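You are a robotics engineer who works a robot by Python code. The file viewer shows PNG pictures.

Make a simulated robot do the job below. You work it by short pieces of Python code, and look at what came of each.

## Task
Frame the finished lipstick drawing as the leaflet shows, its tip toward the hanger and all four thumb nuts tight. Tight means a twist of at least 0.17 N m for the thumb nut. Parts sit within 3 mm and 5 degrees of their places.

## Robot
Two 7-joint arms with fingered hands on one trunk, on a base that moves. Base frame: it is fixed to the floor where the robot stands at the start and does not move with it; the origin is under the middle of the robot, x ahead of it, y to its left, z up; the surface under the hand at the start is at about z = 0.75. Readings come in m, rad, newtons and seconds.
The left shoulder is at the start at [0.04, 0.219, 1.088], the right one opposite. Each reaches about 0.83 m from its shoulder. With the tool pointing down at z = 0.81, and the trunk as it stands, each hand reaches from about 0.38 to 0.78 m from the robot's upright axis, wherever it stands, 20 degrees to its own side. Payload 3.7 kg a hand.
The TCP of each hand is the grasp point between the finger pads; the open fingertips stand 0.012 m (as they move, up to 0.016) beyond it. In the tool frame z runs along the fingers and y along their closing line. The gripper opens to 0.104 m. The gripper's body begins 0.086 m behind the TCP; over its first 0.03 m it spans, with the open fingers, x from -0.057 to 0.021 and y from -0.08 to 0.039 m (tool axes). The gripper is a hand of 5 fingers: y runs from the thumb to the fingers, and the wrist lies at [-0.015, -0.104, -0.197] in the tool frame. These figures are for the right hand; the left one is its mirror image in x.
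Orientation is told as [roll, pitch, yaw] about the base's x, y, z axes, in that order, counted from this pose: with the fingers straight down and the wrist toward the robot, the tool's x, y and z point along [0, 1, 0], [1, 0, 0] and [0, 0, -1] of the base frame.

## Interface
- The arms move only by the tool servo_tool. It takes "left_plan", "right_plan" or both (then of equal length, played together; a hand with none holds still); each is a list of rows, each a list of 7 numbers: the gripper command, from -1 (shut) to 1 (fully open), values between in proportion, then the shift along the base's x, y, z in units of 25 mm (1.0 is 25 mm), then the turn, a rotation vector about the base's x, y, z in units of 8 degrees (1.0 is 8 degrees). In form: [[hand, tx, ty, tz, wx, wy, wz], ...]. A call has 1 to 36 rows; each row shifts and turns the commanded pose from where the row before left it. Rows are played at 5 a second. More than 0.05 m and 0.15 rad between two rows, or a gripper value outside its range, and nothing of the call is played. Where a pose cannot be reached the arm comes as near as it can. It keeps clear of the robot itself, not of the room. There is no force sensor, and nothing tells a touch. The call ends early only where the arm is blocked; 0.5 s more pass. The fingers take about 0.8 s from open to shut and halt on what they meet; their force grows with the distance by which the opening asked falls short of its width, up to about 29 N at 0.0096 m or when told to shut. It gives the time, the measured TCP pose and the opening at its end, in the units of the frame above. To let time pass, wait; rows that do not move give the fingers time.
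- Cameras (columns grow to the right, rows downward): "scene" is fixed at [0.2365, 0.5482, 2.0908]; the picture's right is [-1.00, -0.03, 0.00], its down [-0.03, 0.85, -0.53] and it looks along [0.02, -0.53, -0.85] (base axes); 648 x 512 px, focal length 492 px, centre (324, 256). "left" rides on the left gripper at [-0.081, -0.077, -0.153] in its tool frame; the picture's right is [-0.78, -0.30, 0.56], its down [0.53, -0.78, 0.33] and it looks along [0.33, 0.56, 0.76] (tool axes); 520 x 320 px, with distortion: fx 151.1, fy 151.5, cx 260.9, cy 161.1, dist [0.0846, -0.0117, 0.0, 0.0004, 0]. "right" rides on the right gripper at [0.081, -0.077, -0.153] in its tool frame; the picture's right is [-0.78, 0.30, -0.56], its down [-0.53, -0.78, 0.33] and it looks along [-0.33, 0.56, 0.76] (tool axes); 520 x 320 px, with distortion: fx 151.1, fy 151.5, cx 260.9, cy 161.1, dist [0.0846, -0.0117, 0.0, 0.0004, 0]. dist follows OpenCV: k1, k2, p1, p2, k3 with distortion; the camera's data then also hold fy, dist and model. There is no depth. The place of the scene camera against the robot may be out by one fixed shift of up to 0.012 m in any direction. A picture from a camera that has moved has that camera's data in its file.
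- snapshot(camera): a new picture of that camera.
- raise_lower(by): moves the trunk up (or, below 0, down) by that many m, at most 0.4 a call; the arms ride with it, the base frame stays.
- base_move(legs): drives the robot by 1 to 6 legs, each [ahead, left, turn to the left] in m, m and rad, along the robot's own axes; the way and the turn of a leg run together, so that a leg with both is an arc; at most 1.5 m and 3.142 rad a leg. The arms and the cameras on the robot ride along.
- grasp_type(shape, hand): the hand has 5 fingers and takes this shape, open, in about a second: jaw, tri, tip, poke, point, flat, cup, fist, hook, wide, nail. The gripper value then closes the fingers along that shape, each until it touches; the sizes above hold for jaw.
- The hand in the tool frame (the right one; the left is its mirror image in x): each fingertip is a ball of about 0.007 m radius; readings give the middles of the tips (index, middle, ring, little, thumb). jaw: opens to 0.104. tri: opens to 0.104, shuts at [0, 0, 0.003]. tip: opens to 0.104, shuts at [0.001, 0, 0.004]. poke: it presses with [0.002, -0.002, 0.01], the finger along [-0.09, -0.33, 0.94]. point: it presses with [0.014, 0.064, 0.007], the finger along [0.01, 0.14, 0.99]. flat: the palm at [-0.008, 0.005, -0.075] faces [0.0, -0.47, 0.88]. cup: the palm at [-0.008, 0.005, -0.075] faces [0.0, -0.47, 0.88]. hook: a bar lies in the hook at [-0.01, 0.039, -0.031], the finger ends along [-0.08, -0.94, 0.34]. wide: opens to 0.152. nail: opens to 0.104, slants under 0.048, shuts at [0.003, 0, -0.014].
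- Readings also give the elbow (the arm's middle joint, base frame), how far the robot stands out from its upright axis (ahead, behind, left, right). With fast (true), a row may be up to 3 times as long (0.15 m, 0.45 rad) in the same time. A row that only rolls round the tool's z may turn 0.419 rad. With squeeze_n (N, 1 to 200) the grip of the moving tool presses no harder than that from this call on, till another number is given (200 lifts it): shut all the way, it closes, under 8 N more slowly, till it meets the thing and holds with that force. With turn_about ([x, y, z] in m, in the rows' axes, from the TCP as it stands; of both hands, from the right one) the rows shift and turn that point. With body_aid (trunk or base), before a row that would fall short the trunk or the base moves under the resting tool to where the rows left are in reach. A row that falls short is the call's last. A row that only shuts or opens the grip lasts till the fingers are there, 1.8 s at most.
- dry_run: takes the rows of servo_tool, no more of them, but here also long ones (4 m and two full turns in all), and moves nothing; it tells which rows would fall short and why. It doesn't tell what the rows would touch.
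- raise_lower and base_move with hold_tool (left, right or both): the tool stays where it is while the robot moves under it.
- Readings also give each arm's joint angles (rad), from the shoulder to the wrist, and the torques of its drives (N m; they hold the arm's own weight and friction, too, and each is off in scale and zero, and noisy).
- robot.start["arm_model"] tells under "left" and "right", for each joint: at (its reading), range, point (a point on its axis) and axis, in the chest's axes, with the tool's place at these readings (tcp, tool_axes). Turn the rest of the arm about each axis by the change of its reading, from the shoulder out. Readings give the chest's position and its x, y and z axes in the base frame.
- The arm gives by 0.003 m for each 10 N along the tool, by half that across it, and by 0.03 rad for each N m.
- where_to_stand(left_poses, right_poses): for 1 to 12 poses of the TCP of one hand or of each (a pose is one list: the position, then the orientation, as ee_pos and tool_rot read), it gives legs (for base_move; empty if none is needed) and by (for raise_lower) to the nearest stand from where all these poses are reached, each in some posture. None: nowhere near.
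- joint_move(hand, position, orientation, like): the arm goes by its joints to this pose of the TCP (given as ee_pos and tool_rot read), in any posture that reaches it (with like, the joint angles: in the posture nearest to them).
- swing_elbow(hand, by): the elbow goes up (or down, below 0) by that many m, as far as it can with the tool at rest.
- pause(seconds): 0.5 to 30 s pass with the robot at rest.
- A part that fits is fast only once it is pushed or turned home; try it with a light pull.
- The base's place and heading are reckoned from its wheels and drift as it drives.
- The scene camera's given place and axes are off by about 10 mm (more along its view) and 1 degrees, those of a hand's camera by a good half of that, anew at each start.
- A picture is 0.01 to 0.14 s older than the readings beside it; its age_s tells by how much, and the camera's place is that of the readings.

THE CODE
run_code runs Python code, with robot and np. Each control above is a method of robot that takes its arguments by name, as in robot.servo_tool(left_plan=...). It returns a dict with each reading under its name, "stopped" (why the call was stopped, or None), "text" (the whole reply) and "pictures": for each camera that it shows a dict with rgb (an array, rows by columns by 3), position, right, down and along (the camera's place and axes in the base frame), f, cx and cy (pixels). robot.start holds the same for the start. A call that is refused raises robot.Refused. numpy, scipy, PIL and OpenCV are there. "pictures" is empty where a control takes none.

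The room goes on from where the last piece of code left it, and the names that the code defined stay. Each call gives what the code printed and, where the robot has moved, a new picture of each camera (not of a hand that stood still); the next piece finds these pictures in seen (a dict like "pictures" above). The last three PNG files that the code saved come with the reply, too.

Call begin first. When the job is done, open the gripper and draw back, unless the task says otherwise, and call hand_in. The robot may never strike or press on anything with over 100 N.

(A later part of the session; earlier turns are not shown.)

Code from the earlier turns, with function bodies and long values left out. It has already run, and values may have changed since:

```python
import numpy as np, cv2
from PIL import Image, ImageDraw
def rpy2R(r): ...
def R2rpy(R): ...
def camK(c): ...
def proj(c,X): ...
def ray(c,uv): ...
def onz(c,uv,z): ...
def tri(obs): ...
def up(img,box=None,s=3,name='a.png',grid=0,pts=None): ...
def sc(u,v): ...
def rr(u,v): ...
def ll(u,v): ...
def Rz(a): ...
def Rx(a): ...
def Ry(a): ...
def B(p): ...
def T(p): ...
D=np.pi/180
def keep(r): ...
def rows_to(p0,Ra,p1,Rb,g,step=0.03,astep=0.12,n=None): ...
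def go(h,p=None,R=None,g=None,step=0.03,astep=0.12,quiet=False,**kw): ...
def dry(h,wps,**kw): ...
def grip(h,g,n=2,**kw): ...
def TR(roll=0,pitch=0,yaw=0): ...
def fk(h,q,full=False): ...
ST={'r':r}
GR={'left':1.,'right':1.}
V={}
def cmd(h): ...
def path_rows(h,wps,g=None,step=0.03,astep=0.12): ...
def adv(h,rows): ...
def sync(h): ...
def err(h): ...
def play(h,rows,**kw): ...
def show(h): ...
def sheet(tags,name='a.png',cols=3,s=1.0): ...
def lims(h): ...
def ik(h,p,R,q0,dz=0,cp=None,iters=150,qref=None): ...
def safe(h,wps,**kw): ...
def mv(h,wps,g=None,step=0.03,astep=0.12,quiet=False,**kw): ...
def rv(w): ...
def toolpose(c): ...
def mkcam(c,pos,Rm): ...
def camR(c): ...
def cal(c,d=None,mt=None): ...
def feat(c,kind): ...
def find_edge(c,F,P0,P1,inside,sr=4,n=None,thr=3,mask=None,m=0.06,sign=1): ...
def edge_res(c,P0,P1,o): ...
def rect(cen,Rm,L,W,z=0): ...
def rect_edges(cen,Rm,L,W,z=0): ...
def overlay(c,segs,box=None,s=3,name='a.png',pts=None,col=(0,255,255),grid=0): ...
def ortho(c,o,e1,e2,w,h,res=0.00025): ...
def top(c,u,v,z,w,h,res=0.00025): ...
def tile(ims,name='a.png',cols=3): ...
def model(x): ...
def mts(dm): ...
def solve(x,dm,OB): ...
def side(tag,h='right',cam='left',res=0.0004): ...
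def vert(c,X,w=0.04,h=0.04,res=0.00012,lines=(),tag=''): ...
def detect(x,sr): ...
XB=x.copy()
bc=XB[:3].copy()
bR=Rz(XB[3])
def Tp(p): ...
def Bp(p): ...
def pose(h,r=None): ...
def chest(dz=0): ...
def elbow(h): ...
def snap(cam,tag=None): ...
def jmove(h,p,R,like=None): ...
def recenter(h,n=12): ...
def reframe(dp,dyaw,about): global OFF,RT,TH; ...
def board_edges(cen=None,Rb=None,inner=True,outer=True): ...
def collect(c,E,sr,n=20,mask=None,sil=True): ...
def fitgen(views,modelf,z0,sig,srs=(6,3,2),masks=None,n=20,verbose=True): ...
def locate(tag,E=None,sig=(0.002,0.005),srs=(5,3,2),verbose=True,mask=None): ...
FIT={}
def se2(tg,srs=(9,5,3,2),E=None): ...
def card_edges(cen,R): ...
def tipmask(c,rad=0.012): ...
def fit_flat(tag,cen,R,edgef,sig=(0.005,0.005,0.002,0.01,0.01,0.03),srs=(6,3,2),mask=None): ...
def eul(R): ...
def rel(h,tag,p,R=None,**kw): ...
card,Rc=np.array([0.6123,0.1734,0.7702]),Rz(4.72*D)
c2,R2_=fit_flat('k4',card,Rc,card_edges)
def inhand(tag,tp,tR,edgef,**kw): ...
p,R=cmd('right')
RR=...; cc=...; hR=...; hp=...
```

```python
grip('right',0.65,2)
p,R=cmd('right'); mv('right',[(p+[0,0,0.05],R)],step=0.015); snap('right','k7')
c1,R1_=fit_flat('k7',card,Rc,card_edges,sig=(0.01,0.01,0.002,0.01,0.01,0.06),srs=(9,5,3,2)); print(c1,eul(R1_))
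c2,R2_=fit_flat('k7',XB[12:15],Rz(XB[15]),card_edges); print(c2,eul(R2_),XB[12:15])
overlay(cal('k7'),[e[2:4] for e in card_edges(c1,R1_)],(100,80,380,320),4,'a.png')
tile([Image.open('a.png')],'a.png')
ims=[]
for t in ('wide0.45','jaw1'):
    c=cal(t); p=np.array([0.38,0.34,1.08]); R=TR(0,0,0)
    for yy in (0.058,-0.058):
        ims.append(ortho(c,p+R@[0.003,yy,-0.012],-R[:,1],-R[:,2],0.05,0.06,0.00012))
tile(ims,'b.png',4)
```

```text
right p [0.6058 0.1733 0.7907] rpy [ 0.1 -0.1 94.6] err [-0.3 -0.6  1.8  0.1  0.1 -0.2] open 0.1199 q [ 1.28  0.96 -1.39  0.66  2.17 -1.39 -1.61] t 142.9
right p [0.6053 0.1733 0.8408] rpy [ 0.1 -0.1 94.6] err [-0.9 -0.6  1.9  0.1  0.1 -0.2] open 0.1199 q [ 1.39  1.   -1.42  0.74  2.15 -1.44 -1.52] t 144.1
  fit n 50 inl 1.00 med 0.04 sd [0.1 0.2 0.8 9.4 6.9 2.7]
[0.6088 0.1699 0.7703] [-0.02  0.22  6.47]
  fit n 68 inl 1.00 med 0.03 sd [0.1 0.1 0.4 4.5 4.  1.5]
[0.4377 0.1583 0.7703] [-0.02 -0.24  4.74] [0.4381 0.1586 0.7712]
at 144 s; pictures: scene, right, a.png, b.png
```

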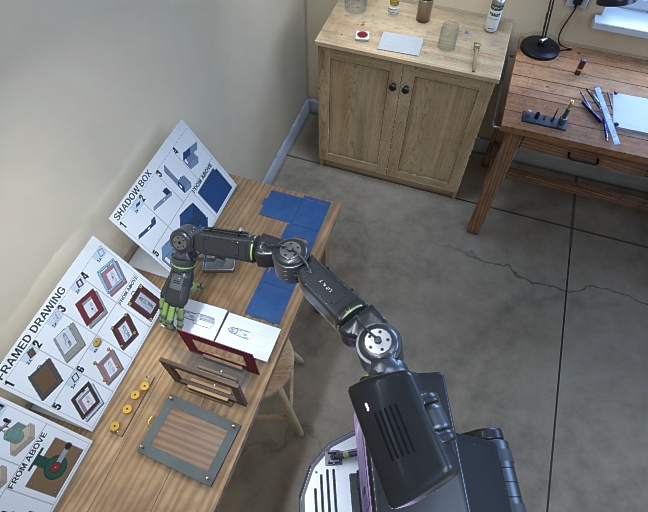

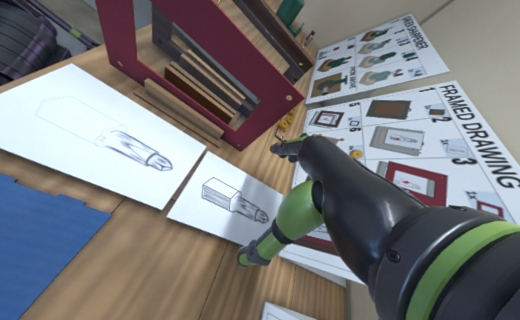

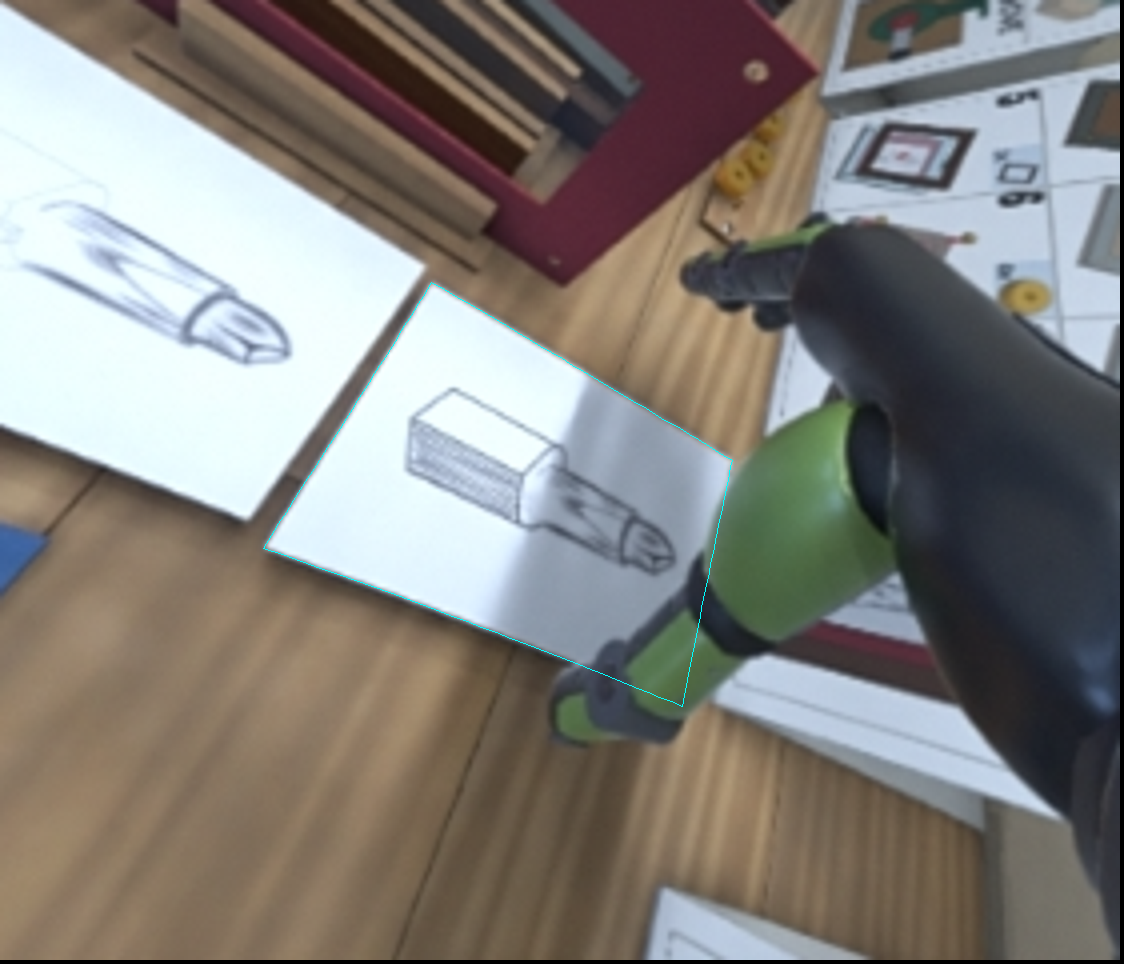

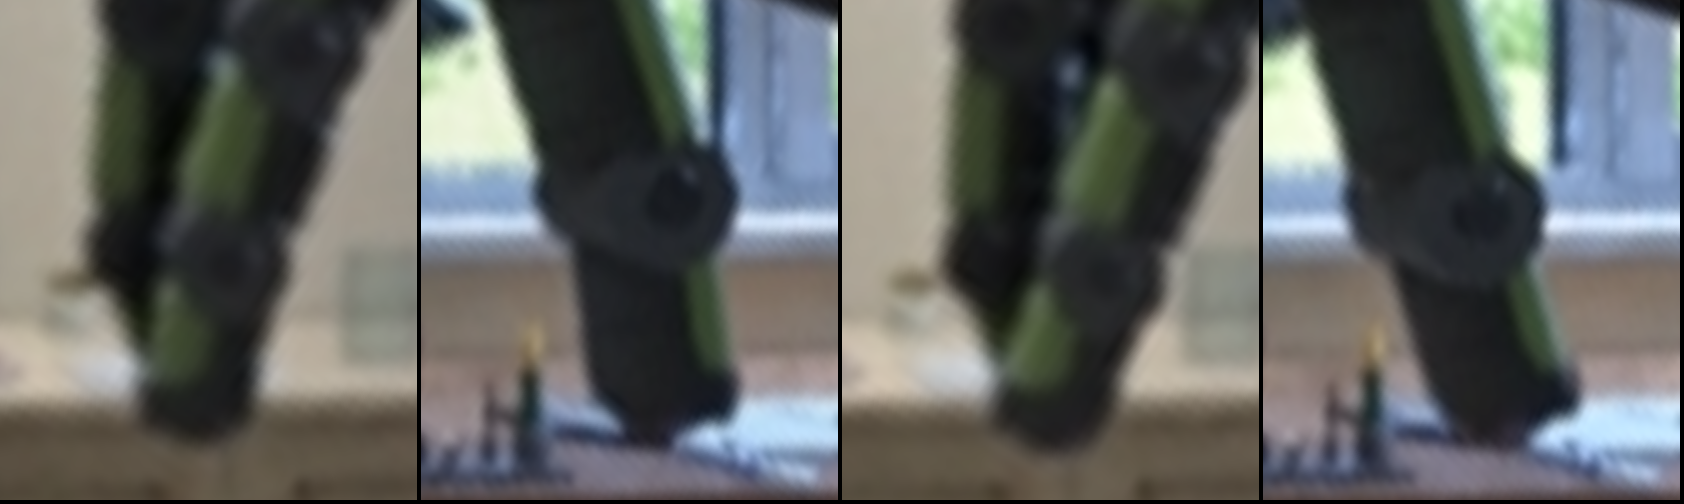

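```python
card,Rc=c1.copy(),Rz(6.47*D); card[2]=0.7703
rel('right','k7',card+Rc@[-0.005,0,0.015],Rc@TR(0,0,90),step=0.015); snap('right','k8')
c1,R1_=fit_flat('k8',card,Rc,card_edges); print(c1,eul(R1_))
rel('right','k8',c1+Rc@[-0.005,0,-0.005],Rc@TR(0,0,90),step=0.007); snap('right','k9')
c2,R2_=fit_flat('k9',card,Rc,card_edges); p,R=cal('k9')['tool']; print(R.T@(c2-p),eul(R2_))
grip('right',0.48,2,squeeze_n=2)
grip('right',0.30,3,squeeze_n=2); snap('right','k10'); print(np.round(np.array(ST['r']['right_fingertips'])*1000,1).tolist())
c2,R2_=fit_flat('k10',card,Rc,card_edges); p,R=cal('k10')['tool']; hp,hR=R.T@(c2-p),R.T@R2_; print(hp,c2,eul(R2_))
p,R=cmd('right'); mv('right',[(p+[0,0,0.008],R)],step=0.004)
for i in range(3):
    snap('right','k11')
    hp,hR,cc,RR=inhand('k11',hp,hR,card_edges,sig=(0.005,0.005,0.003,0.05,0.05,0.03)); print(hp,cc,eul(RR),ST['r']['right_opening'],ST['r']['time_s'])
    print(np.round(np.array(ST['r']['right_fingertips'])*1000,1).tolist())
    if i<2: keep(robot.pause(seconds=1.0))
overlay(cal('k11'),[e[2:4] for e in card_edges(cc,RR)],(150,100,350,300),4,'a.png')
```

```text
right p [0.6049 0.1692 0.7858] rpy [ 0.3  0.3 96.2] err [ 0.6 -0.5  1.5 -0.3  0.3 -0.3] open 0.1199 q [ 1.27  0.94 -1.39  0.61  2.16 -1.42 -1.65] t 145.3
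  fit n 40 inl 1.00 med 0.03 sd [0.1 0.2 0.4 7.9 5.5 1.9]
[0.6102 0.1706 0.7699] [-0.09 -0.05  6.39]
right p [0.6042 0.1698 0.7655] rpy [-0.1 -0.3 96.8] err [-0.7 -0.5  1.4  0.1  0.1  0.2] open 0.1199 q [ 1.23  0.9  -1.36  0.55  2.18 -1.41 -1.72] t 146.4
  fit n 41 inl 1.00 med 0.04 sd [0.1 0.2 0.3 7.7 5.1 1.7]
[-0.0054 -0.0004 -0.0056] [-0.22 -0.09  6.21]
right p [0.6041 0.1697 0.7652] rpy [-0.1 -0.2 96.8] err [-0.8 -0.5  1.1  0.1  0.1  0.2] open 0.115 q [ 1.23  0.9  -1.36  0.55  2.17 -1.41 -1.72] t 147.7
right p [0.604  0.1701 0.7651] rpy [-0.1 -0.2 96.8] err [-0.9 -0.2  1.   0.1  0.1  0.2] open 0.107 q [ 1.23  0.9  -1.36  0.55  2.18 -1.41 -1.72] t 149.1
[[5.5, 60.7, 1.6], [-11.1, 56.9, 4.1], [-28.4, 56.5, -0.4], [-43.6, 54.2, -17.0], [0.9, -60.7, 1.2]]
  fit n 41 inl 1.00 med 0.03 sd [0.1 0.2 0.3 7.6 5.1 1.7]
[-0.0056  0.0006 -0.006 ] [0.6099 0.1714 0.7707] [-0.17 -0.09  5.77]
right p [0.6051 0.1682 0.7726] rpy [-0.1 -0.2 96.8] err [ 0.1 -2.1  0.5  0.1  0.1  0.2] open 0.107 q [ 1.24  0.92 -1.36  0.57  2.17 -1.42 -1.7 ] t 149.8
  fit n 41 inl 1.00 med 0.04 sd [ 0.1  0.2  0.5 14.5  9.3  1.9]
[-0.0056  0.0006 -0.0062] [0.6105 0.1704 0.7785] [-0.49 -0.06  5.86] 0.107 149.8
[[5.5, 60.7, 1.6], [-11.1, 56.9, 4.1], [-28.4, 56.5, -0.4], [-43.6, 54.2, -17.0], [0.9, -60.7, 1.2]]
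  fit n 41 inl 1.00 med 0.03 sd [ 0.1  0.2  0.5 14.   8.9  1.9]
[-0.0055  0.0007 -0.0059] [0.6104 0.1706 0.7781] [-0.24  0.71  5.94] 0.107 150.8
[[5.5, 60.7, 1.6], [-11.1, 56.9, 4.1], [-28.5, 58.1, 0.3], [-43.6, 54.2, -17.0], [0.9, -60.7, 1.2]]
  fit n 41 inl 1.00 med 0.03 sd [ 0.1  0.2  0.5 14.   8.9  1.9]
[-0.0056  0.0007 -0.0061] [0.6104 0.1706 0.7784] [-0.48  0.56  5.93] 0.107 151.8
[[5.5, 60.7, 1.6], [-11.1, 56.9, 4.1], [-28.2, 56.9, -0.1], [-43.6, 54.2, -17.0], [0.9, -60.7, 1.2]]
at 152 s; pictures: scene, right, a.png
```

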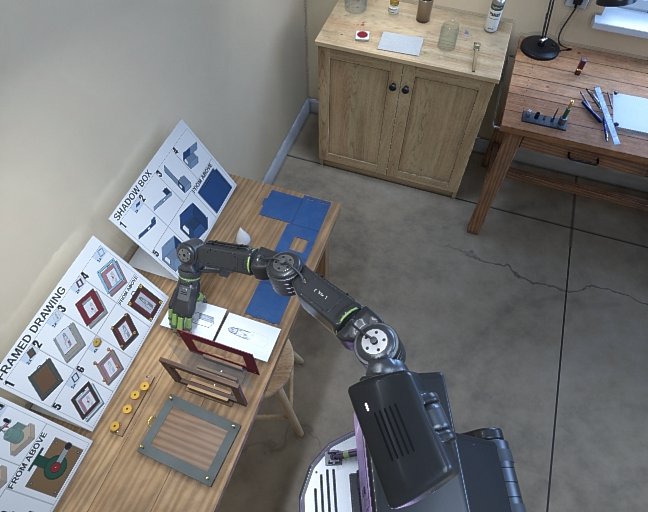

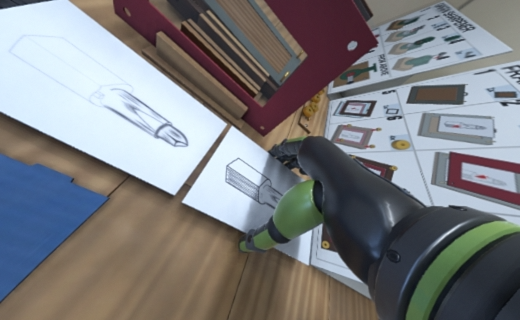

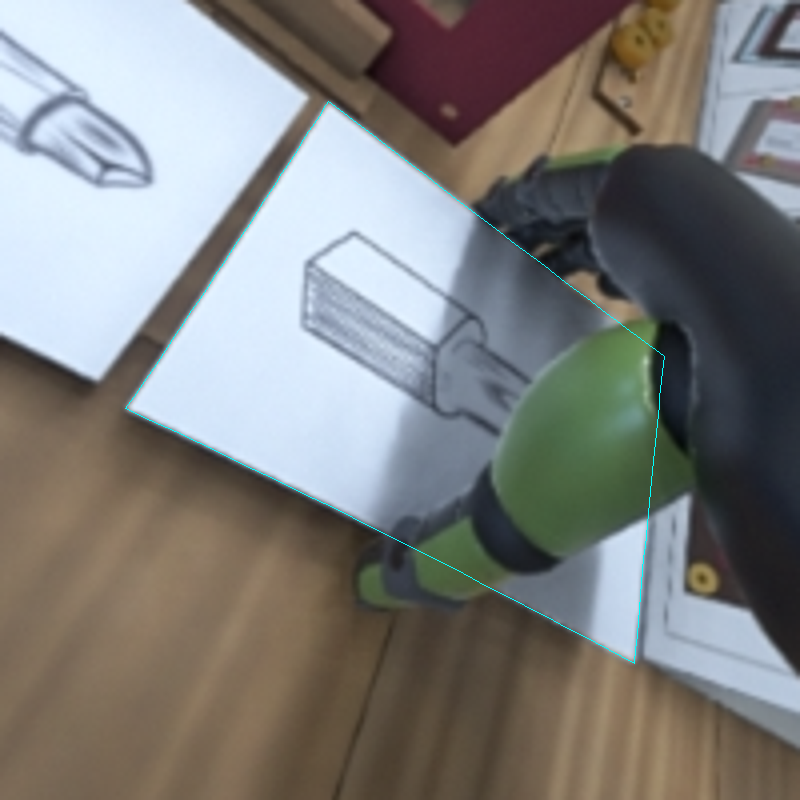

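```python
def arm_pts(h):
    cp,cR=chest(); p,R,ax,pt=fk(h,ST['r'][h+'_joint angles'],True); return cp+pt@cR.T, ax@cR.T
def tool_for(cen,Robj,hp,hR):
    R=Robj@hR.T; return cen-R@hp,R
p,R=cmd('right')
pt_,Rt_=tool_for(bc+[0,0,0.21],bR,hp,hR)
mv('right',[(p+[0,-0.005,0.03],R),(p+[-0.01,-0.005,0.20],R),(pt_,Rt_)],step=0.02,astep=0.05)
pt_,Rt_=tool_for(bc+[0,0,0.10],Rx(-7*D)@bR,hp,hR)
mv('right',[(pt_,Rt_)],step=0.02,astep=0.03); snap('right','k12'); snap('left','k12l')
hp,hR,cc,RR=inhand('k12',hp,hR,card_edges,sig=(0.005,0.005,0.003,0.05,0.05,0.03)); print(hp,cc,eul(RR))
P_,A_=arm_pts('right'); print(P_,A_[5])
up(V['k12l']['rgb'],(240,0,520,280),4,'a.png')
```

```text
right p [0.4376 0.465  0.9709] rpy [-0.6 -0.5 91.6] err [ 0.5 -1.6  0.9 -0.1  0.1 -0.1] open 0.0963 q [ 1.72  0.83 -1.53  1.66  1.87 -1.09 -0.32] t 158.8
right p [0.4381 0.4628 0.8599] rpy [-0.4  6.3 91.4] err [ 1.1 -3.  -0.2  0.   0.1 -0.3] open 0.0963 q [ 1.58  0.78 -1.65  1.65  1.72 -0.98 -0.31] t 160.5
numpy/_core/fromnumeric.py:3860: RuntimeWarning: Mean of empty slice.
  return _methods._mean(a, axis=axis, dtype=dtype,
numpy/_core/_methods.py:144: RuntimeWarning: invalid value encountered in scalar divide
  ret = ret.dtype.type(ret / rcount)
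  fit n 0 inl nan med nan sd [ 5.  5.  3. 50. 50. 30.]
[-0.0056  0.0007 -0.0061] [0.4431 0.4658 0.866 ] [-6.98  0.14  0.74]
[[0.0254 0.2388 1.0887]
 [0.0566 0.1777 1.0886]
 [0.1472 0.1488 1.0894]
 [0.3648 0.1    1.0899]
 [0.4057 0.1864 1.0832]
 [0.4513 0.3797 1.0692]
 [0.451  0.4078 1.0219]] [ 0.9598 -0.2378 -0.1494]
at 160 s; pictures: scene, right, a.png
```

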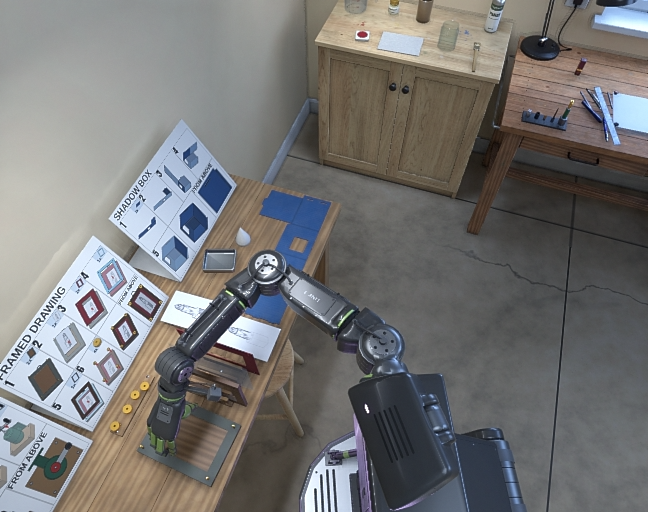

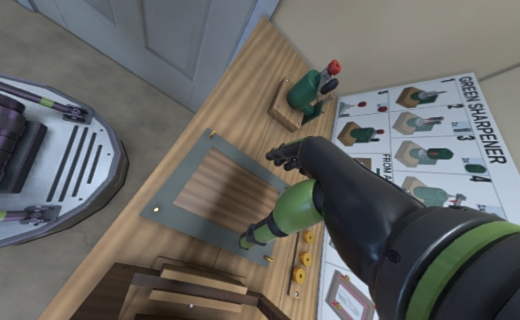

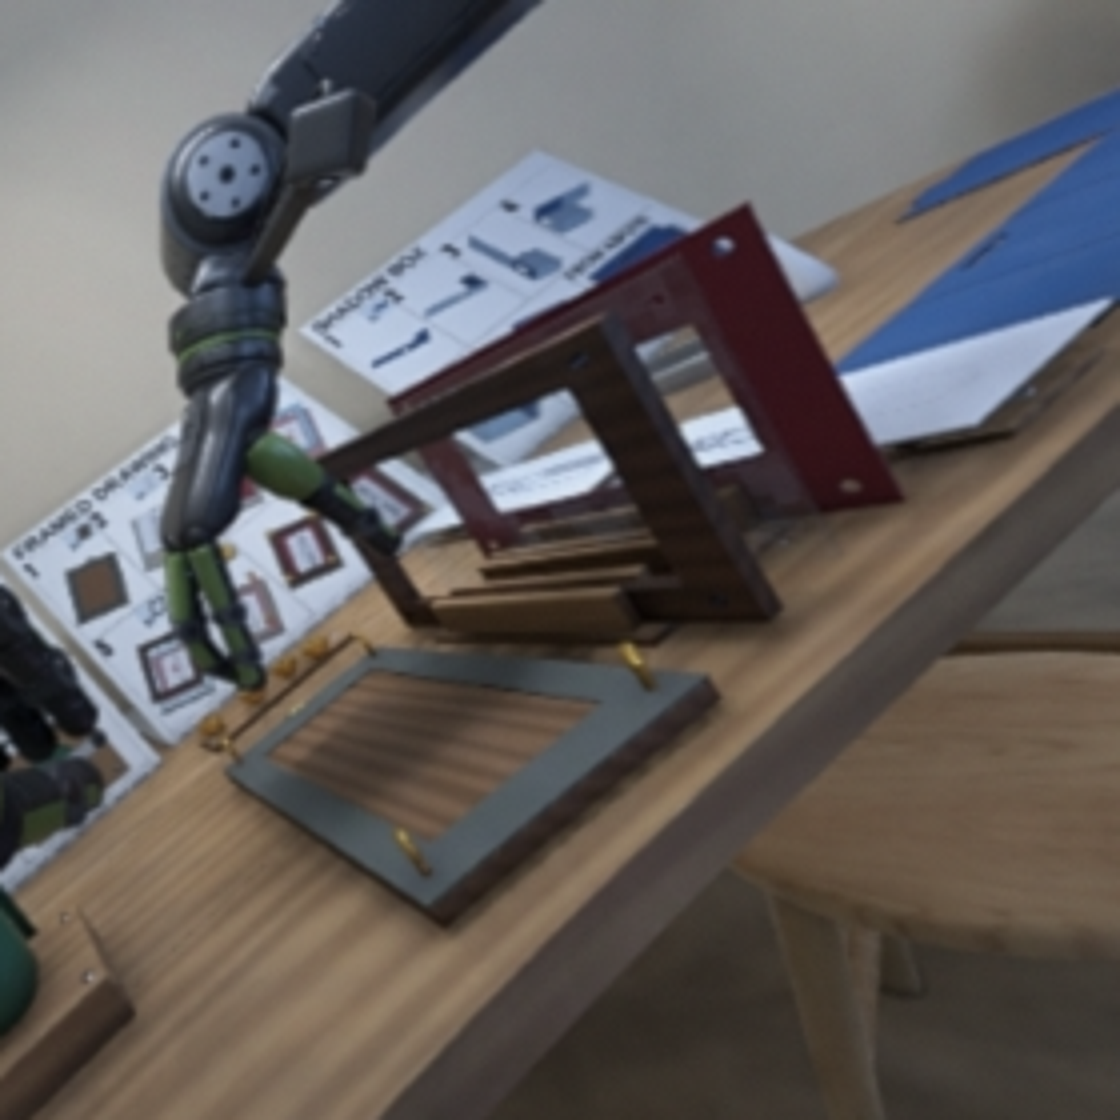

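```python
mv('right',[([0.44,0.465,0.98],TR(0,0,91)),([0.58,0.18,0.99],TR(0,0,94)),([0.60,0.165,0.87],TR(0,0,94))],g=0.65,step=0.04); snap('right','k13'); snap('scene','s3')
c1,R1_=fit_flat('k13',card,Rc,card_edges,sig=(0.02,0.02,0.002,0.02,0.02,0.1),srs=(12,6,3,2)); print(c1,eul(R1_))
overlay(cal('k13'),[e[2:4] for e in card_edges(c1,R1_)],(100,80,380,320),4,'a.png')
tile([top(cal(t),0.55,0.17,0.7703,0.22,0.40,0.0005) for t in ('k13','s3')],'b.png')
```

```text
right p [0.6023 0.1619 0.8744] rpy [-0.1  0.2 93.9] err [ 2.3 -3.1  4.4 -0.2 -0.1 -0.1] open 0.1251 q [ 1.46  1.05 -1.43  0.79  2.14 -1.49 -1.47] t 164.6
  fit n 50 inl 1.00 med 0.02 sd [ 0.2  0.2  1.2 15.9 10.9  3.3]
[0.6205 0.1557 0.7695] [-0.34  0.18  7.06]
at 165 s; pictures: scene, right, a.png, b.png
```

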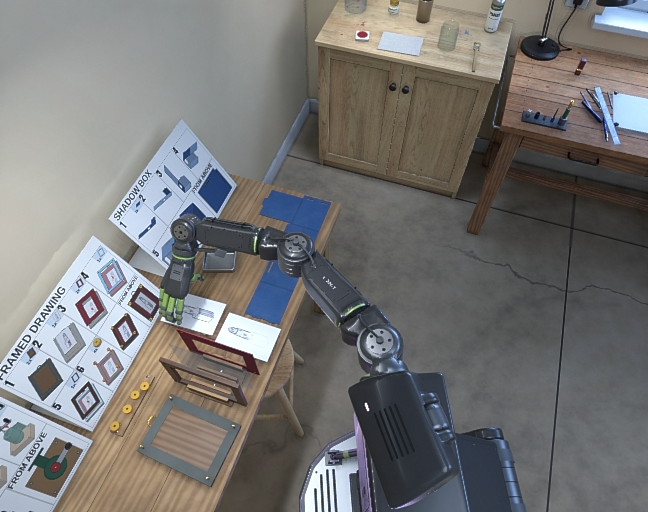

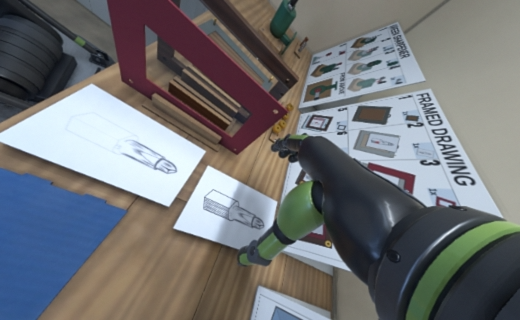

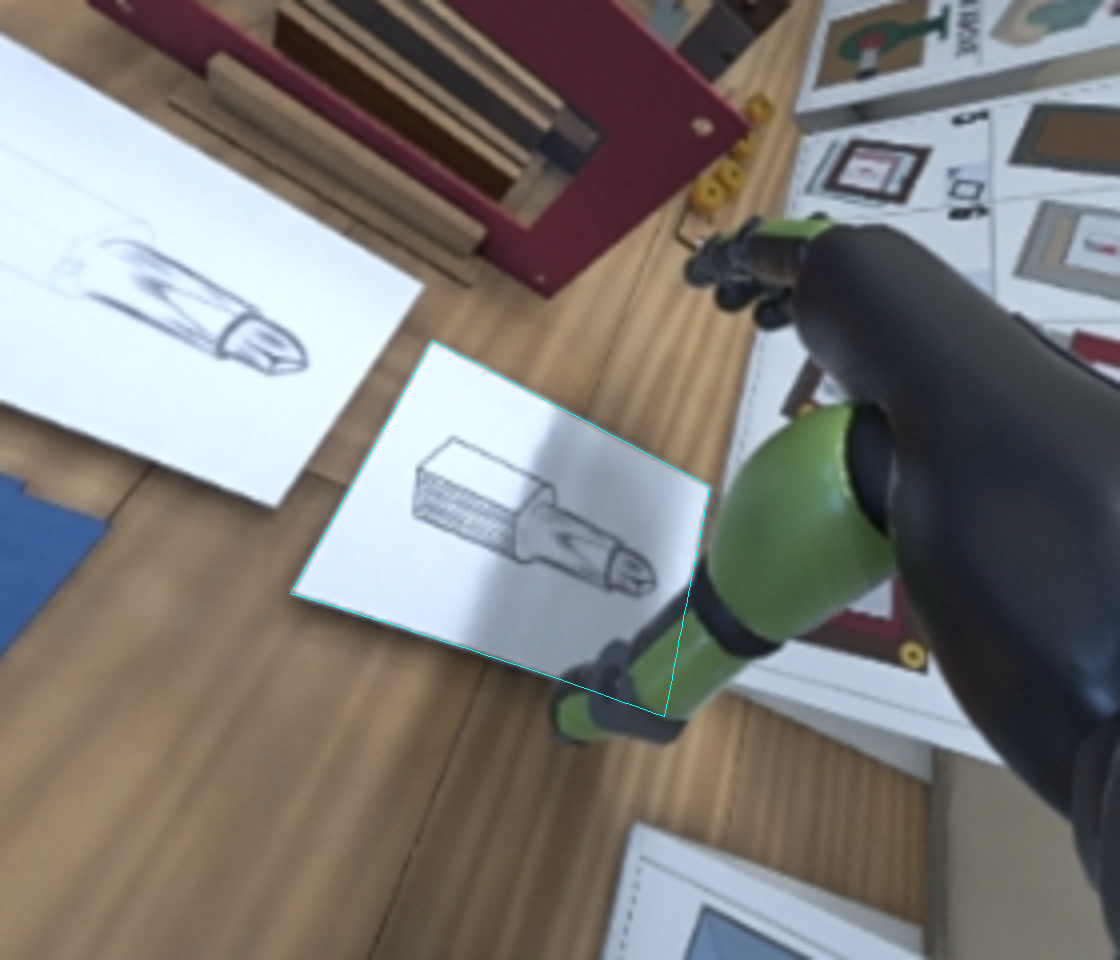

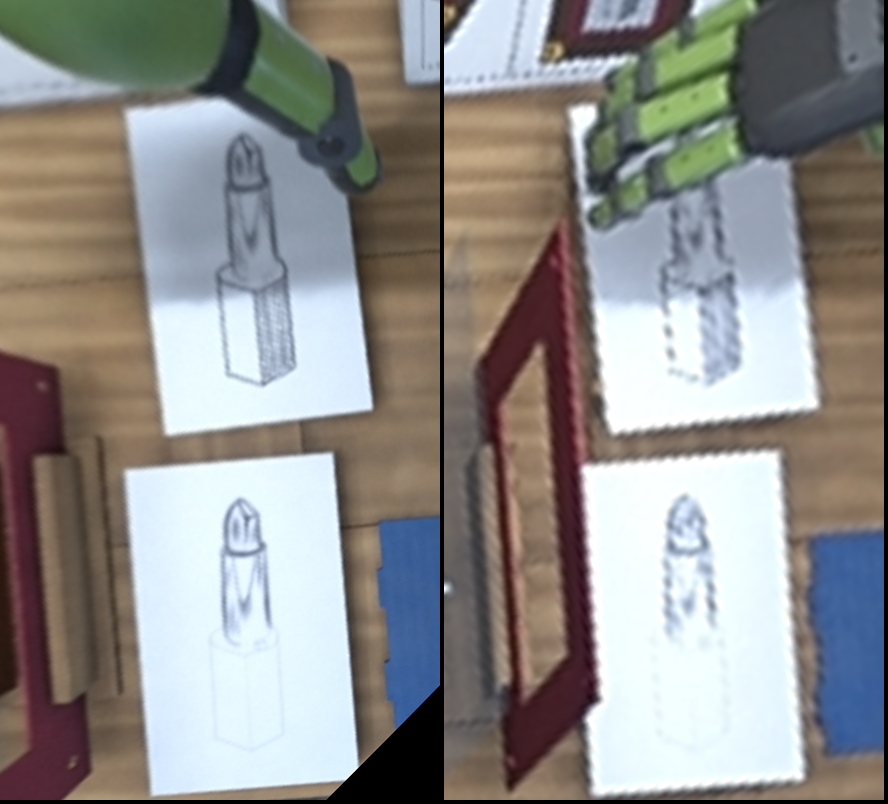

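```python
card,Rc=c1.copy(),Rz(7.06*D); card[2]=0.7702
rel('right','k13',card+Rc@[-0.005,0,0.02],Rc@TR(0,0,90),step=0.02); snap('right','k8')
c1,R1_=fit_flat('k8',card,Rc,card_edges); print(c1,eul(R1_))
rel('right','k8',c1+Rc@[-0.005,0,-0.0048],Rc@TR(0,0,90),step=0.007); snap('right','k9')
c2,R2_=fit_flat('k9',card,Rc,card_edges); p,R=cal('k9')['tool']; hp,hR=R.T@(c2-p),R.T@R2_; print(hp,eul(R2_))
def watch(lbl=''):
    global hp,hR,cc,RR
    snap('right','kw'); p,R=cal('kw')['tool']; cs=[cal('kw')]
    z=fitgen(lambda z:cs,lambda z:card_edges(p+R@hp+z[:3],rv(z[3:])@R@hR),np.zeros(6),(0.005,0.005,0.003,0.05,0.05,0.03),(5,3,2),verbose=False)
    cc,RR=p+R@hp+z[:3],rv(z[3:])@R@hR; hp,hR=R.T@(cc-p),R.T@RR
    tp=np.array(ST['r']['right_fingertips'])*1000
    print(lbl,'t',ST['r']['time_s'],'n',len(FIT['r']),'hp',np.round(hp*1000,1),'rot',eul(TR(0,0,90)@hR),'z %.4f'%cc[2],'open',ST['r']['right_opening'],'y',np.round(tp[:,1],1),'z',np.round(tp[:,2],1))
    return len(FIT['r'])>20 and ST['r']['right_opening']>0.1
play('right',[[0.48,0,0,0,0,0,0]]*2,squeeze_n=4); watch('pre')
play('right',[[0.28,0,0,0,0,0,0]]*3,squeeze_n=4); watch('shut')
p,R=cmd('right'); mv('right',[(p+[0,0,0.005],R)],step=0.003,quiet=True); ok=watch('up')
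if ok: mv('right',[(p+[-0.008,0.017,0.005],R)],step=0.005,quiet=True); ok=watch('mid')
for i in range(6):
    if not ok: break
    keep(robot.pause(seconds=1.0)); ok=watch('wait')
```

```text
right p [0.6166 0.1547 0.7904] rpy [-0.1 -0.2 97. ] err [ 2.1 -2.   2.4  0.2 -0.1 -0.1] open 0.1251 q [ 1.31  0.85 -1.38  0.37  2.15 -1.53 -1.78] t 166.1
  fit n 41 inl 1.00 med 0.02 sd [0.1 0.2 0.4 7.9 5.5 1.9]
[0.6217 0.1563 0.7699] [-0.07  0.06  7.11]
right p [0.6169 0.1554 0.767 ] rpy [-0.2 -0.1 97. ] err [ 1.2 -1.2  3.1  0.2 -0.2 -0.1] open 0.1251 q [ 1.29  0.74 -1.39  0.15  2.17 -1.56 -1.9 ] t 167.5
  fit n 42 inl 1.00 med 0.03 sd [0.1 0.1 0.3 7.8 4.9 1.6]
[-0.0056 -0.0019 -0.0033] [-0.19  0.13  7.01]
pre t 168.5 n 42 hp [-5.5 -2.1 -4.2] rot [-0.73  0.62  0.02] z 0.7695 open 0.1136 y [ 63.   63.   64.1  60.6 -63.8] z [  0.6   2.3  -2.  -21.5  -1.5]
shut t 169.9 n 41 hp [-5.2 -0.2 -2.9] rot [-0.03  0.64  0.62] z 0.7689 open 0.1008 y [ 58.9  55.9  58.7  50.8 -60.4] z [  3.2   4.3   0.  -15.8   1.5]
up t 170.8 n 41 hp [-5.1 -1.9  0.5] rot [2.2  0.48 0.74] z 0.7708 open 0.0999 y [ 56.8  55.3  57.4  49.4 -60. ] z [  2.8   4.4   0.3 -16.4   2.1]
at 171 s; pictures: scene, right
```

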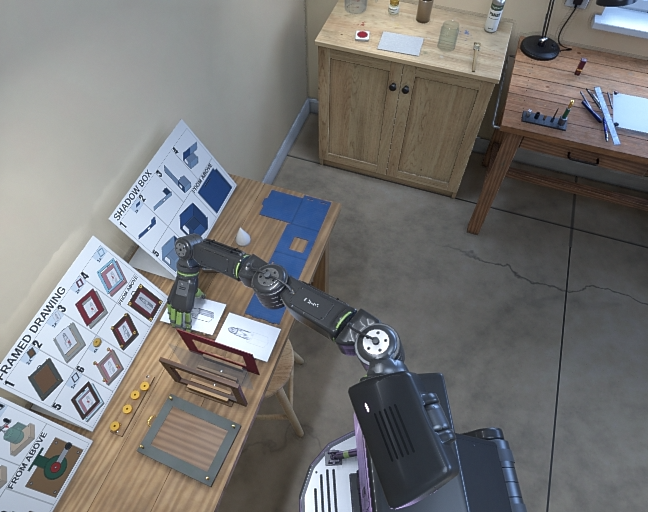

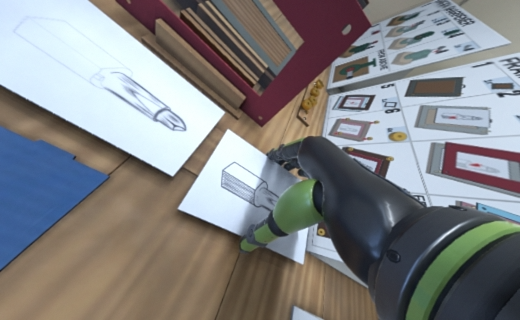

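```python
p,R=cmd('right'); mv('right',[(p+[0,0,-0.0045],R)],step=0.003,quiet=True); watch('down')
p,R=cmd('right'); mv('right',[(p+[-0.008,0.018,0.0],R)],step=0.004,quiet=True); watch('mid'); print(cc,eul(RR))
play('right',[[0.55,0,0,0,0,0,0]]*2); watch('open'); print(cc,eul(RR)); show('right')
```

```text
down t 171.4 n 41 hp [-4.9 -2.1 -0.4] rot [2.6  0.41 0.88] z 0.7685 open 0.1004 y [ 56.8  55.3  57.4  49.4 -60. ] z [  2.8   4.4   0.3 -16.4   1.3]
mid t 172.9 n 41 hp [-5.  -2.1 -4.1] rot [3.86 0.34 1.41] z 0.7713 open 0.1007 y [ 58.5  53.1  54.7  49.4 -61.3] z [  3.4   3.5  -0.5 -16.4   1. ]
[0.6141 0.1727 0.7713] [3.66 0.31 8.51]
open t 174.4 n 42 hp [-5.4 -3.4 -3.6] rot [-0.15  0.11  1.33] z 0.7700 open 0.118 y [ 65.7  66.1  66.9  62.3 -65.9] z [ -2.2   1.4  -4.3 -22.3  -1.9]
[0.614  0.1719 0.77  ] [-0.16  0.16  8.42]
right p [0.6087 0.1745 0.7684] rpy [ 0.1 -0.1 97.1] err [ 1.  -0.1  4.   0.1  0.  -0. ] open 0.118 q [ 1.27  0.87 -1.43  0.5   2.21 -1.43 -1.73] t 174.4
at 174 s; pictures: scene, right
```

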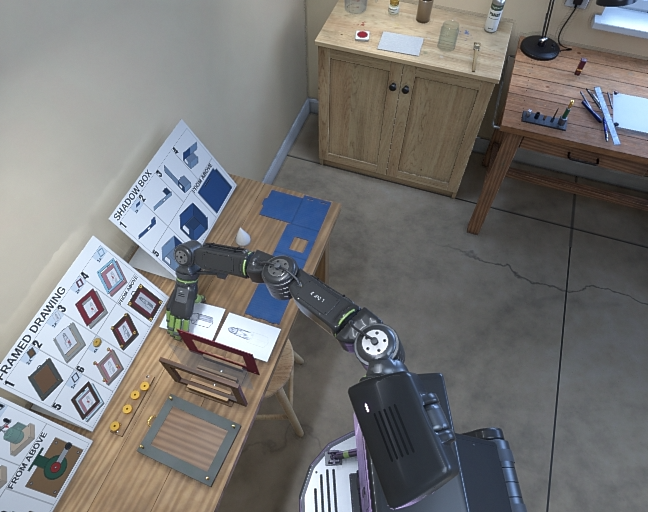

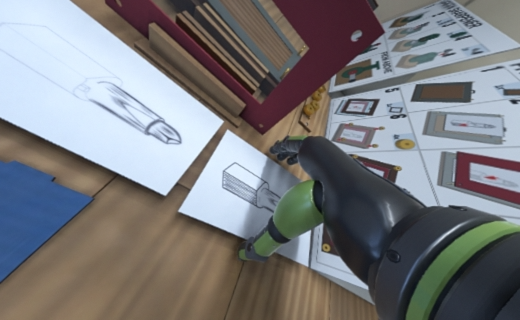

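```python
play('right',[[0.30,0,0,0,0,0,0]]*3,squeeze_n=2); watch('shut')
p,R=cmd('right'); mv('right',[(p+[0.0,-0.011,0.0],Rz(-3.5*D)@R)],step=0.003,astep=0.02,quiet=True); watch('moved')
play('right',[[0.6,0,0,0,0,0,0]]*2)
p,R=cmd('right'); mv('right',[(p+[0.0,0,0.06],R)],step=0.015); snap('right','k14')
card,Rc=fit_flat('k14',np.array([cc[0],cc[1],0.7702]),Rz(eul(RR)[2]*D),card_edges,srs=(8,4,2)); print(card,eul(Rc))
def under(fwd_yaw,th):
    """tool z points along heading fwd_yaw (deg), th below the horizontal; fingers beneath, thumb on top"""
    f=Rz(fwd_yaw*D)@[1,0,0]; z=f*np.cos(th*D)-np.array([0,0,1.])*np.sin(th*D); y=-f*np.sin(th*D)-np.array([0,0,1.])*np.cos(th*D)
    return np.array([np.cross(y,z),y,z]).T
for q0 in ([1.3,0.9,-1.1,1.5,1.4,-1.1,2.0],[1.3,0.9,-1.1,1.5,-1.7,1.1,-1.0],[1.3,0.9,-1.1,1.5,1.4,-1.1,-2.9]):
    q=q0
    for p,R in (([0.60,0.12,0.77],under(95,48)),([0.60,0.12,0.81],under(95,20)),([0.60,0.12,1.02],under(95,30)),([0.44,0.44,1.02],under(91,30)),([0.44,0.44,0.83],under(91,35)),([0.44,0.42,0.785],under(91,55))):
        q,e1_,e2_,el=ik('right',p,R,q); print(np.round(q,2),round(e1_,4),round(e2_,3),el)
    print()
```

```text
shut t 175.7 n 41 hp [-5.7  0.1 -3.4] rot [-0.2   0.22  0.78] z 0.7699 open 0.1063 y [ 59.1  59.7  57.8  54.  -61.2] z [  2.6   3.5  -0.3 -17.9   0.9]
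moved t 176.8 n 41 hp [-5.7  0.6 -4.3] rot [-0.38  0.03  0.58] z 0.7697 open 0.1054 y [ 60.   59.7  57.8  55.4 -61.2] z [  1.9   3.5  -0.3 -18.3   0.9]
right p [0.6076 0.1627 0.8274] rpy [ 0.2  0.1 93.6] err [-0.  -0.9  3.   0.   0.2  0. ] open 0.1231 q [ 1.41  1.01 -1.52  0.7   2.23 -1.42 -1.56] t 179.4
  fit n 48 inl 1.00 med 0.02 sd [0.1 0.2 0.8 9.3 6.9 2.5]
[0.6152 0.1636 0.7704] [-0.02  0.11  4.19]
[ 1.13  1.13 -1.23  1.01  1.53 -1.41  1.79] 0.0 0.0 [ 0.309  -0.0081  1.031 ]
[ 0.97  1.08 -0.8   0.66  1.8  -1.57  1.42] 0.0 0.0 [ 0.3079 -0.0004  1.0075]
[ 1.84  1.14 -1.52  0.79  1.85 -1.83  1.69] 0.0 0.0 [ 0.313  -0.0075  1.1295]
[ 1.94  0.94 -1.67  1.78  1.93 -1.33  2.87] 0.0 0.0 [0.3379 0.0457 1.161 ]
[ 0.98  0.83 -0.98  1.81  1.31 -1.48  2.86] 0.0 0.0 [0.3315 0.0661 0.9732]
[ 1.22  0.74 -1.35  1.69  1.3  -1.62  2.95] 0.0 0.0 [0.3564 0.1069 1.0079]

[ 1.25  1.15 -1.44  1.01 -1.51  1.35 -1.35] 0.0 0.0 [ 0.3116 -0.0084  1.0453]
[ 1.16  1.13 -1.3   0.66 -1.02  1.46 -1.76] 0.0 0.0 [ 0.3114 -0.0055  1.0332]
[ 1.91  1.14 -1.66  0.79 -1.22  1.8  -1.46] 0.0 0.0 [ 0.3109 -0.0086  1.1372]
[ 1.82  0.94 -1.51  1.78 -1.27  1.41 -0.24] 0.0 0.0 [0.3436 0.0483 1.1402]
[ 1.35  0.92 -1.47  1.82 -1.65  1.22 -0.24] 0.0 0.0 [0.3477 0.0558 1.0448]
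[ 1.48  0.74 -1.71  1.69 -1.67  1.42 -0.15] 0.0 0.0 [0.367  0.1102 1.0632]

[ 1.07  1.27 -1.23  1.23  1.57 -1.36 -2.98] 0.0543 1.425 [ 0.2824 -0.0422  1.0413]
[ 0.41  1.09 -0.08  1.07  1.59 -1.65 -2.98] 0.0649 1.703 [ 0.2533 -0.0378  0.9613]
[ 1.39  1.26 -0.84  1.06  1.65 -1.96 -2.98] 0.0557 1.463 [ 0.2927 -0.0365  1.0827]
[ 1.4   0.85 -0.93  1.79  1.65 -1.7  -2.98] 0.0131 0.345 [0.3568 0.0739 1.0631]
[ 1.45  0.93 -1.62  1.83  1.53 -1.15 -2.98] 0.0148 0.389 [0.3495 0.0546 1.0638]
[ 1.57  0.74 -1.84  1.7   1.53 -1.34 -2.98] 0.0115 0.303 [0.3687 0.1132 1.0841]
at 179 s; pictures: scene, right
```

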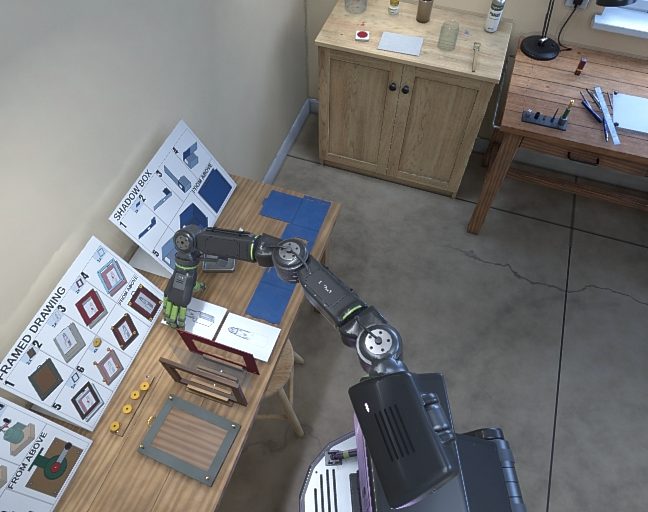

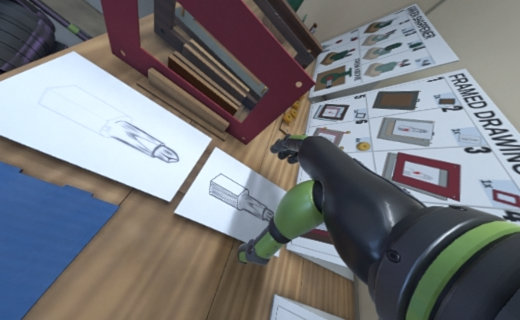

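```python
print('tin',onz(cal('s3'),[(236,271),(203,271),(236,250)],0.77))
mv('right',[([0.58,0.15,0.98],TR(0,0,90)),([0.46,0.08,1.15],TR(0,0,60))],step=0.04)
keep(robot.grasp_type(shape='tri',hand='right')); GR['right']=-0.45
q,e1_,e2_,el=ik('right',[0.52,0.08,1.10],under(60,50),[1.8,1.1,-1.5,1.3,-1.4,1.4,-1.2]); print(q,e1_,e2_)
jmove('right',[0.52,0.08,1.10],under(60,50),like=q)
yc=eul(Rc)[2]; Ru=under(90+yc,48)
edge=card+Rc@[-0.008,-XB[17]/2,0]; print(edge)
mv('right',[(edge+[0,-0.03,0.15],Ru),(edge+[0,-0.03,0.05],Ru)]); snap('right','m0'); print(np.array(ST['r']['right_fingertips'])*1000)
c1,R1_=fit_flat('m0',card,Rc,card_edges); print(c1,eul(R1_))
overlay(cal('m0'),[e[2:4] for e in card_edges(c1,R1_)],(100,80,380,320),4,'a.png')
```

```text
tin [[ 0.5743 -0.0209  0.77  ]
 [ 0.6683  0.0206  0.77  ]
 [ 0.6126 -0.0905  0.77  ]]
right p [0.4584 0.0775 1.1539] rpy [ 0.1 -0.2 59.7] err [-1.6 -2.5  3.9  0.2 -0.  -0.3] open 0.1232 q [ 2.06  1.44 -1.16  1.42  1.86 -1.89 -0.39] t 181.9
[ 2.4938  1.2833 -1.9763  1.3396 -1.4109  1.9871 -0.5223] 0.015330949032010748 0.06856575384110564
right p [0.5201 0.0789 1.1006] rpy [   0.2   40.3 -120. ] err [ 0.1 -1.1  0.6  0.2 -0.3 -0.1] open 0.0997 q [ 2.62  1.28 -2.14  1.35 -1.37  2.02 -0.53] t 188.6
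[0.6111 0.1105 0.7705]
right p [0.6111 0.083  0.8209] rpy [ -0.1  42.  -85.9] err [-0.   2.4  0.4 -0.   0.  -0.1] open 0.0288 q [ 1.73  1.15 -2.08  0.92 -1.2   1.32 -1.48] t 191.2
[[  9.5  21.1   3.6]
 [ -9.2  22.1   4.4]
 [-25.6  -7.3 -55.6]
 [-35.9  -7.7 -60.7]
 [ -0.1 -21.5   3.5]]
  fit n 55 inl 1.00 med 0.02 sd [0.1 0.5 1.1 8.4 5.4 2.8]
[0.6159 0.1592 0.7704] [0.04 0.1  4.2 ]
at 191 s; pictures: scene, right, a.png
```

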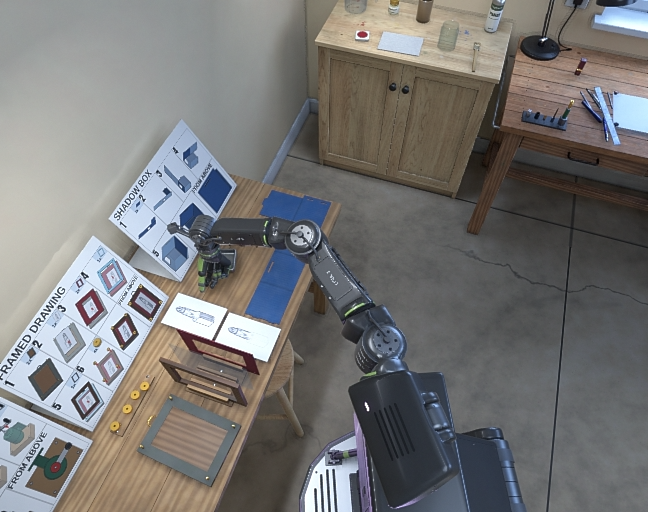

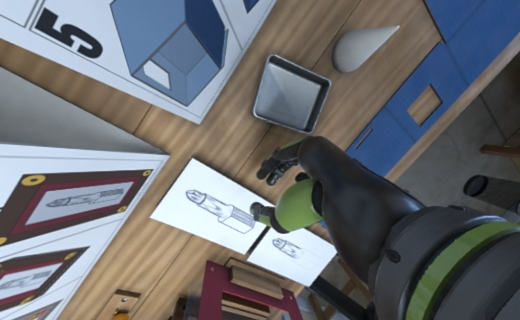

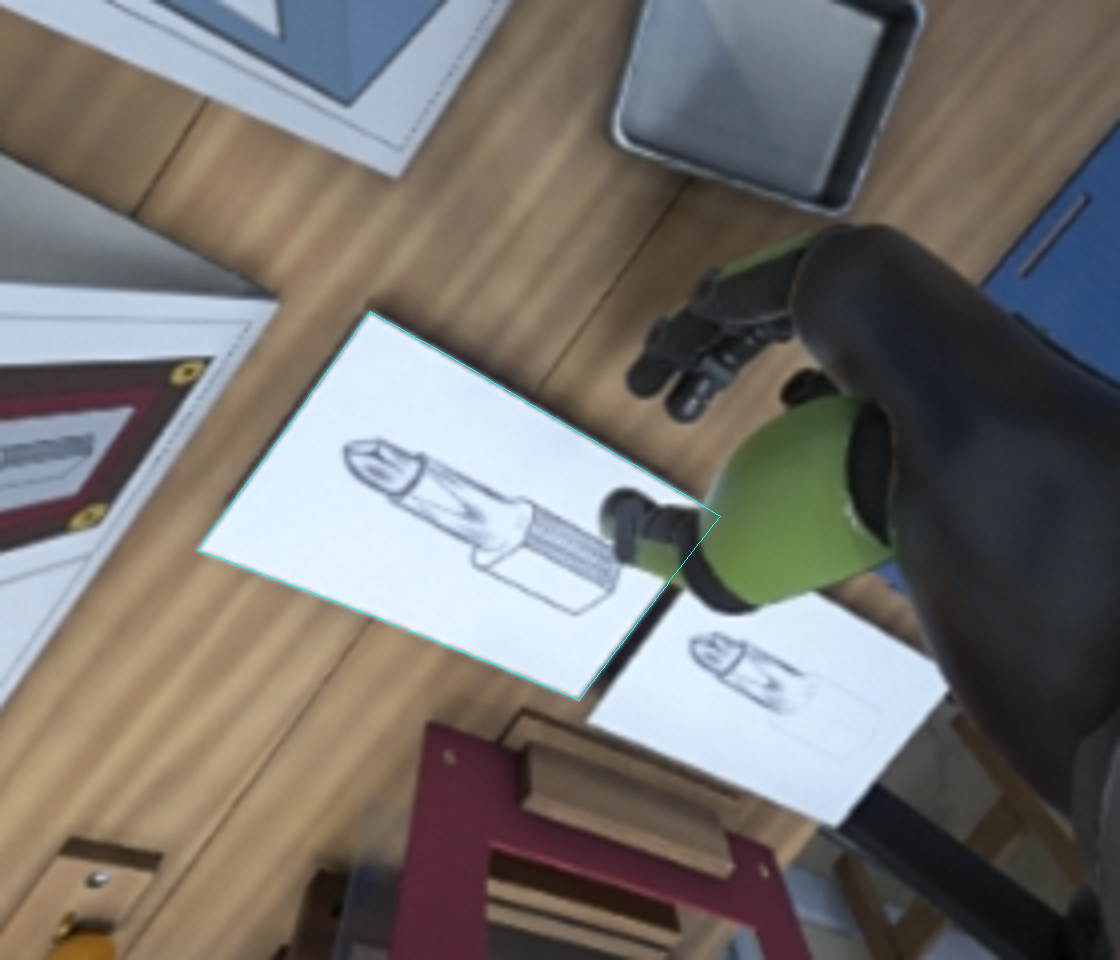

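```python
def tipsov(tag,box,s=8,name=None,h=None,extra=()):
    c=cal(tag); p,R=c['tool']; im=overlay(c,extra,box,s,None); d=ImageDraw.Draw(im)
    for tp in V[tag]['tips']:
        X=p+R@tp; v=X-c['position']; v/=np.linalg.norm(v); a=np.cross(v,[0,0,1.]); a/=np.linalg.norm(a); b=np.cross(v,a)
        an=np.linspace(0,2*np.pi,40); uv=proj(c,X+0.007*(np.cos(an)[:,None]*a+np.sin(an)[:,None]*b))
        d.line([((u-box[0]+.5)*s,(w-box[1]+.5)*s) for u,w in uv],fill=(255,255,0))
    if name: im.save(name)
    return im
print('tin',onz(cal('m0'),[(100+620/4,80+140/4),(100+840/4,80+212/4)],0.772))
mv('right',[(edge+[0,-0.01,0.12],under(80,60))]); snap('right','m1')
mv('right',[(edge+[-0.03,0.0,0.10],under(100,30))]); snap('right','m2')
mv('right',[(edge+[0,-0.01,0.025],Ru)]); snap('right','m3')
for t in ('m1','m2','m3'):
    c1,R1_=fit_flat(t,card,Rc,card_edges); print(t,c1,eul(R1_))
tile([tipsov('m3',(235,140,315,230)),tipsov('rc1b',(230,135,310,260),6),tipsov('lc8',(215,125,295,260),6)],'a.png')
```

```text
tin [[ 0.6734  0.0116  0.772 ]
 [ 0.5907 -0.0259  0.772 ]]
right p [0.6092 0.1008 0.8923] rpy [   0.4   29.8 -100. ] err [-1.8  0.3  1.8 -0.3 -0.3 -0.2] open 0.0288 q [ 1.96  1.11 -2.13  1.1  -1.43  1.53 -0.99] t 192.2
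right p [0.5802 0.1118 0.8709] rpy [  0.2  60.2 -79.5] err [-0.8  1.3  0.4  0.2 -0.1  0.3] open 0.0288 q [ 1.73  1.24 -1.96  0.94 -0.98  1.44 -1.66] t 194.4
right p [0.615  0.1027 0.7931] rpy [  0.2  42.2 -85.6] err [ 4.   2.2 -2.4  0.2 -0.2  0.1] open 0.0288 q [ 1.64  1.11 -2.04  0.91 -1.19  1.25 -1.45] t 195.6
  fit n 62 inl 1.00 med 0.04 sd [0.1 0.2 0.5 6.5 7.6 2.8]
m1 [0.6147 0.1611 0.7698] [0.15 0.02 4.24]
  fit n 68 inl 1.00 med 0.05 sd [0.1 0.3 0.5 5.1 5.7 3.1]
m2 [0.6148 0.1605 0.7708] [0.18 0.08 4.19]
  fit n 50 inl 1.00 med 0.03 sd [0.1 0.4 1.  8.8 5.3 2.6]
m3 [0.6155 0.1599 0.7709] [0.09 0.18 4.08]
at 196 s; pictures: scene, right, a.png
```

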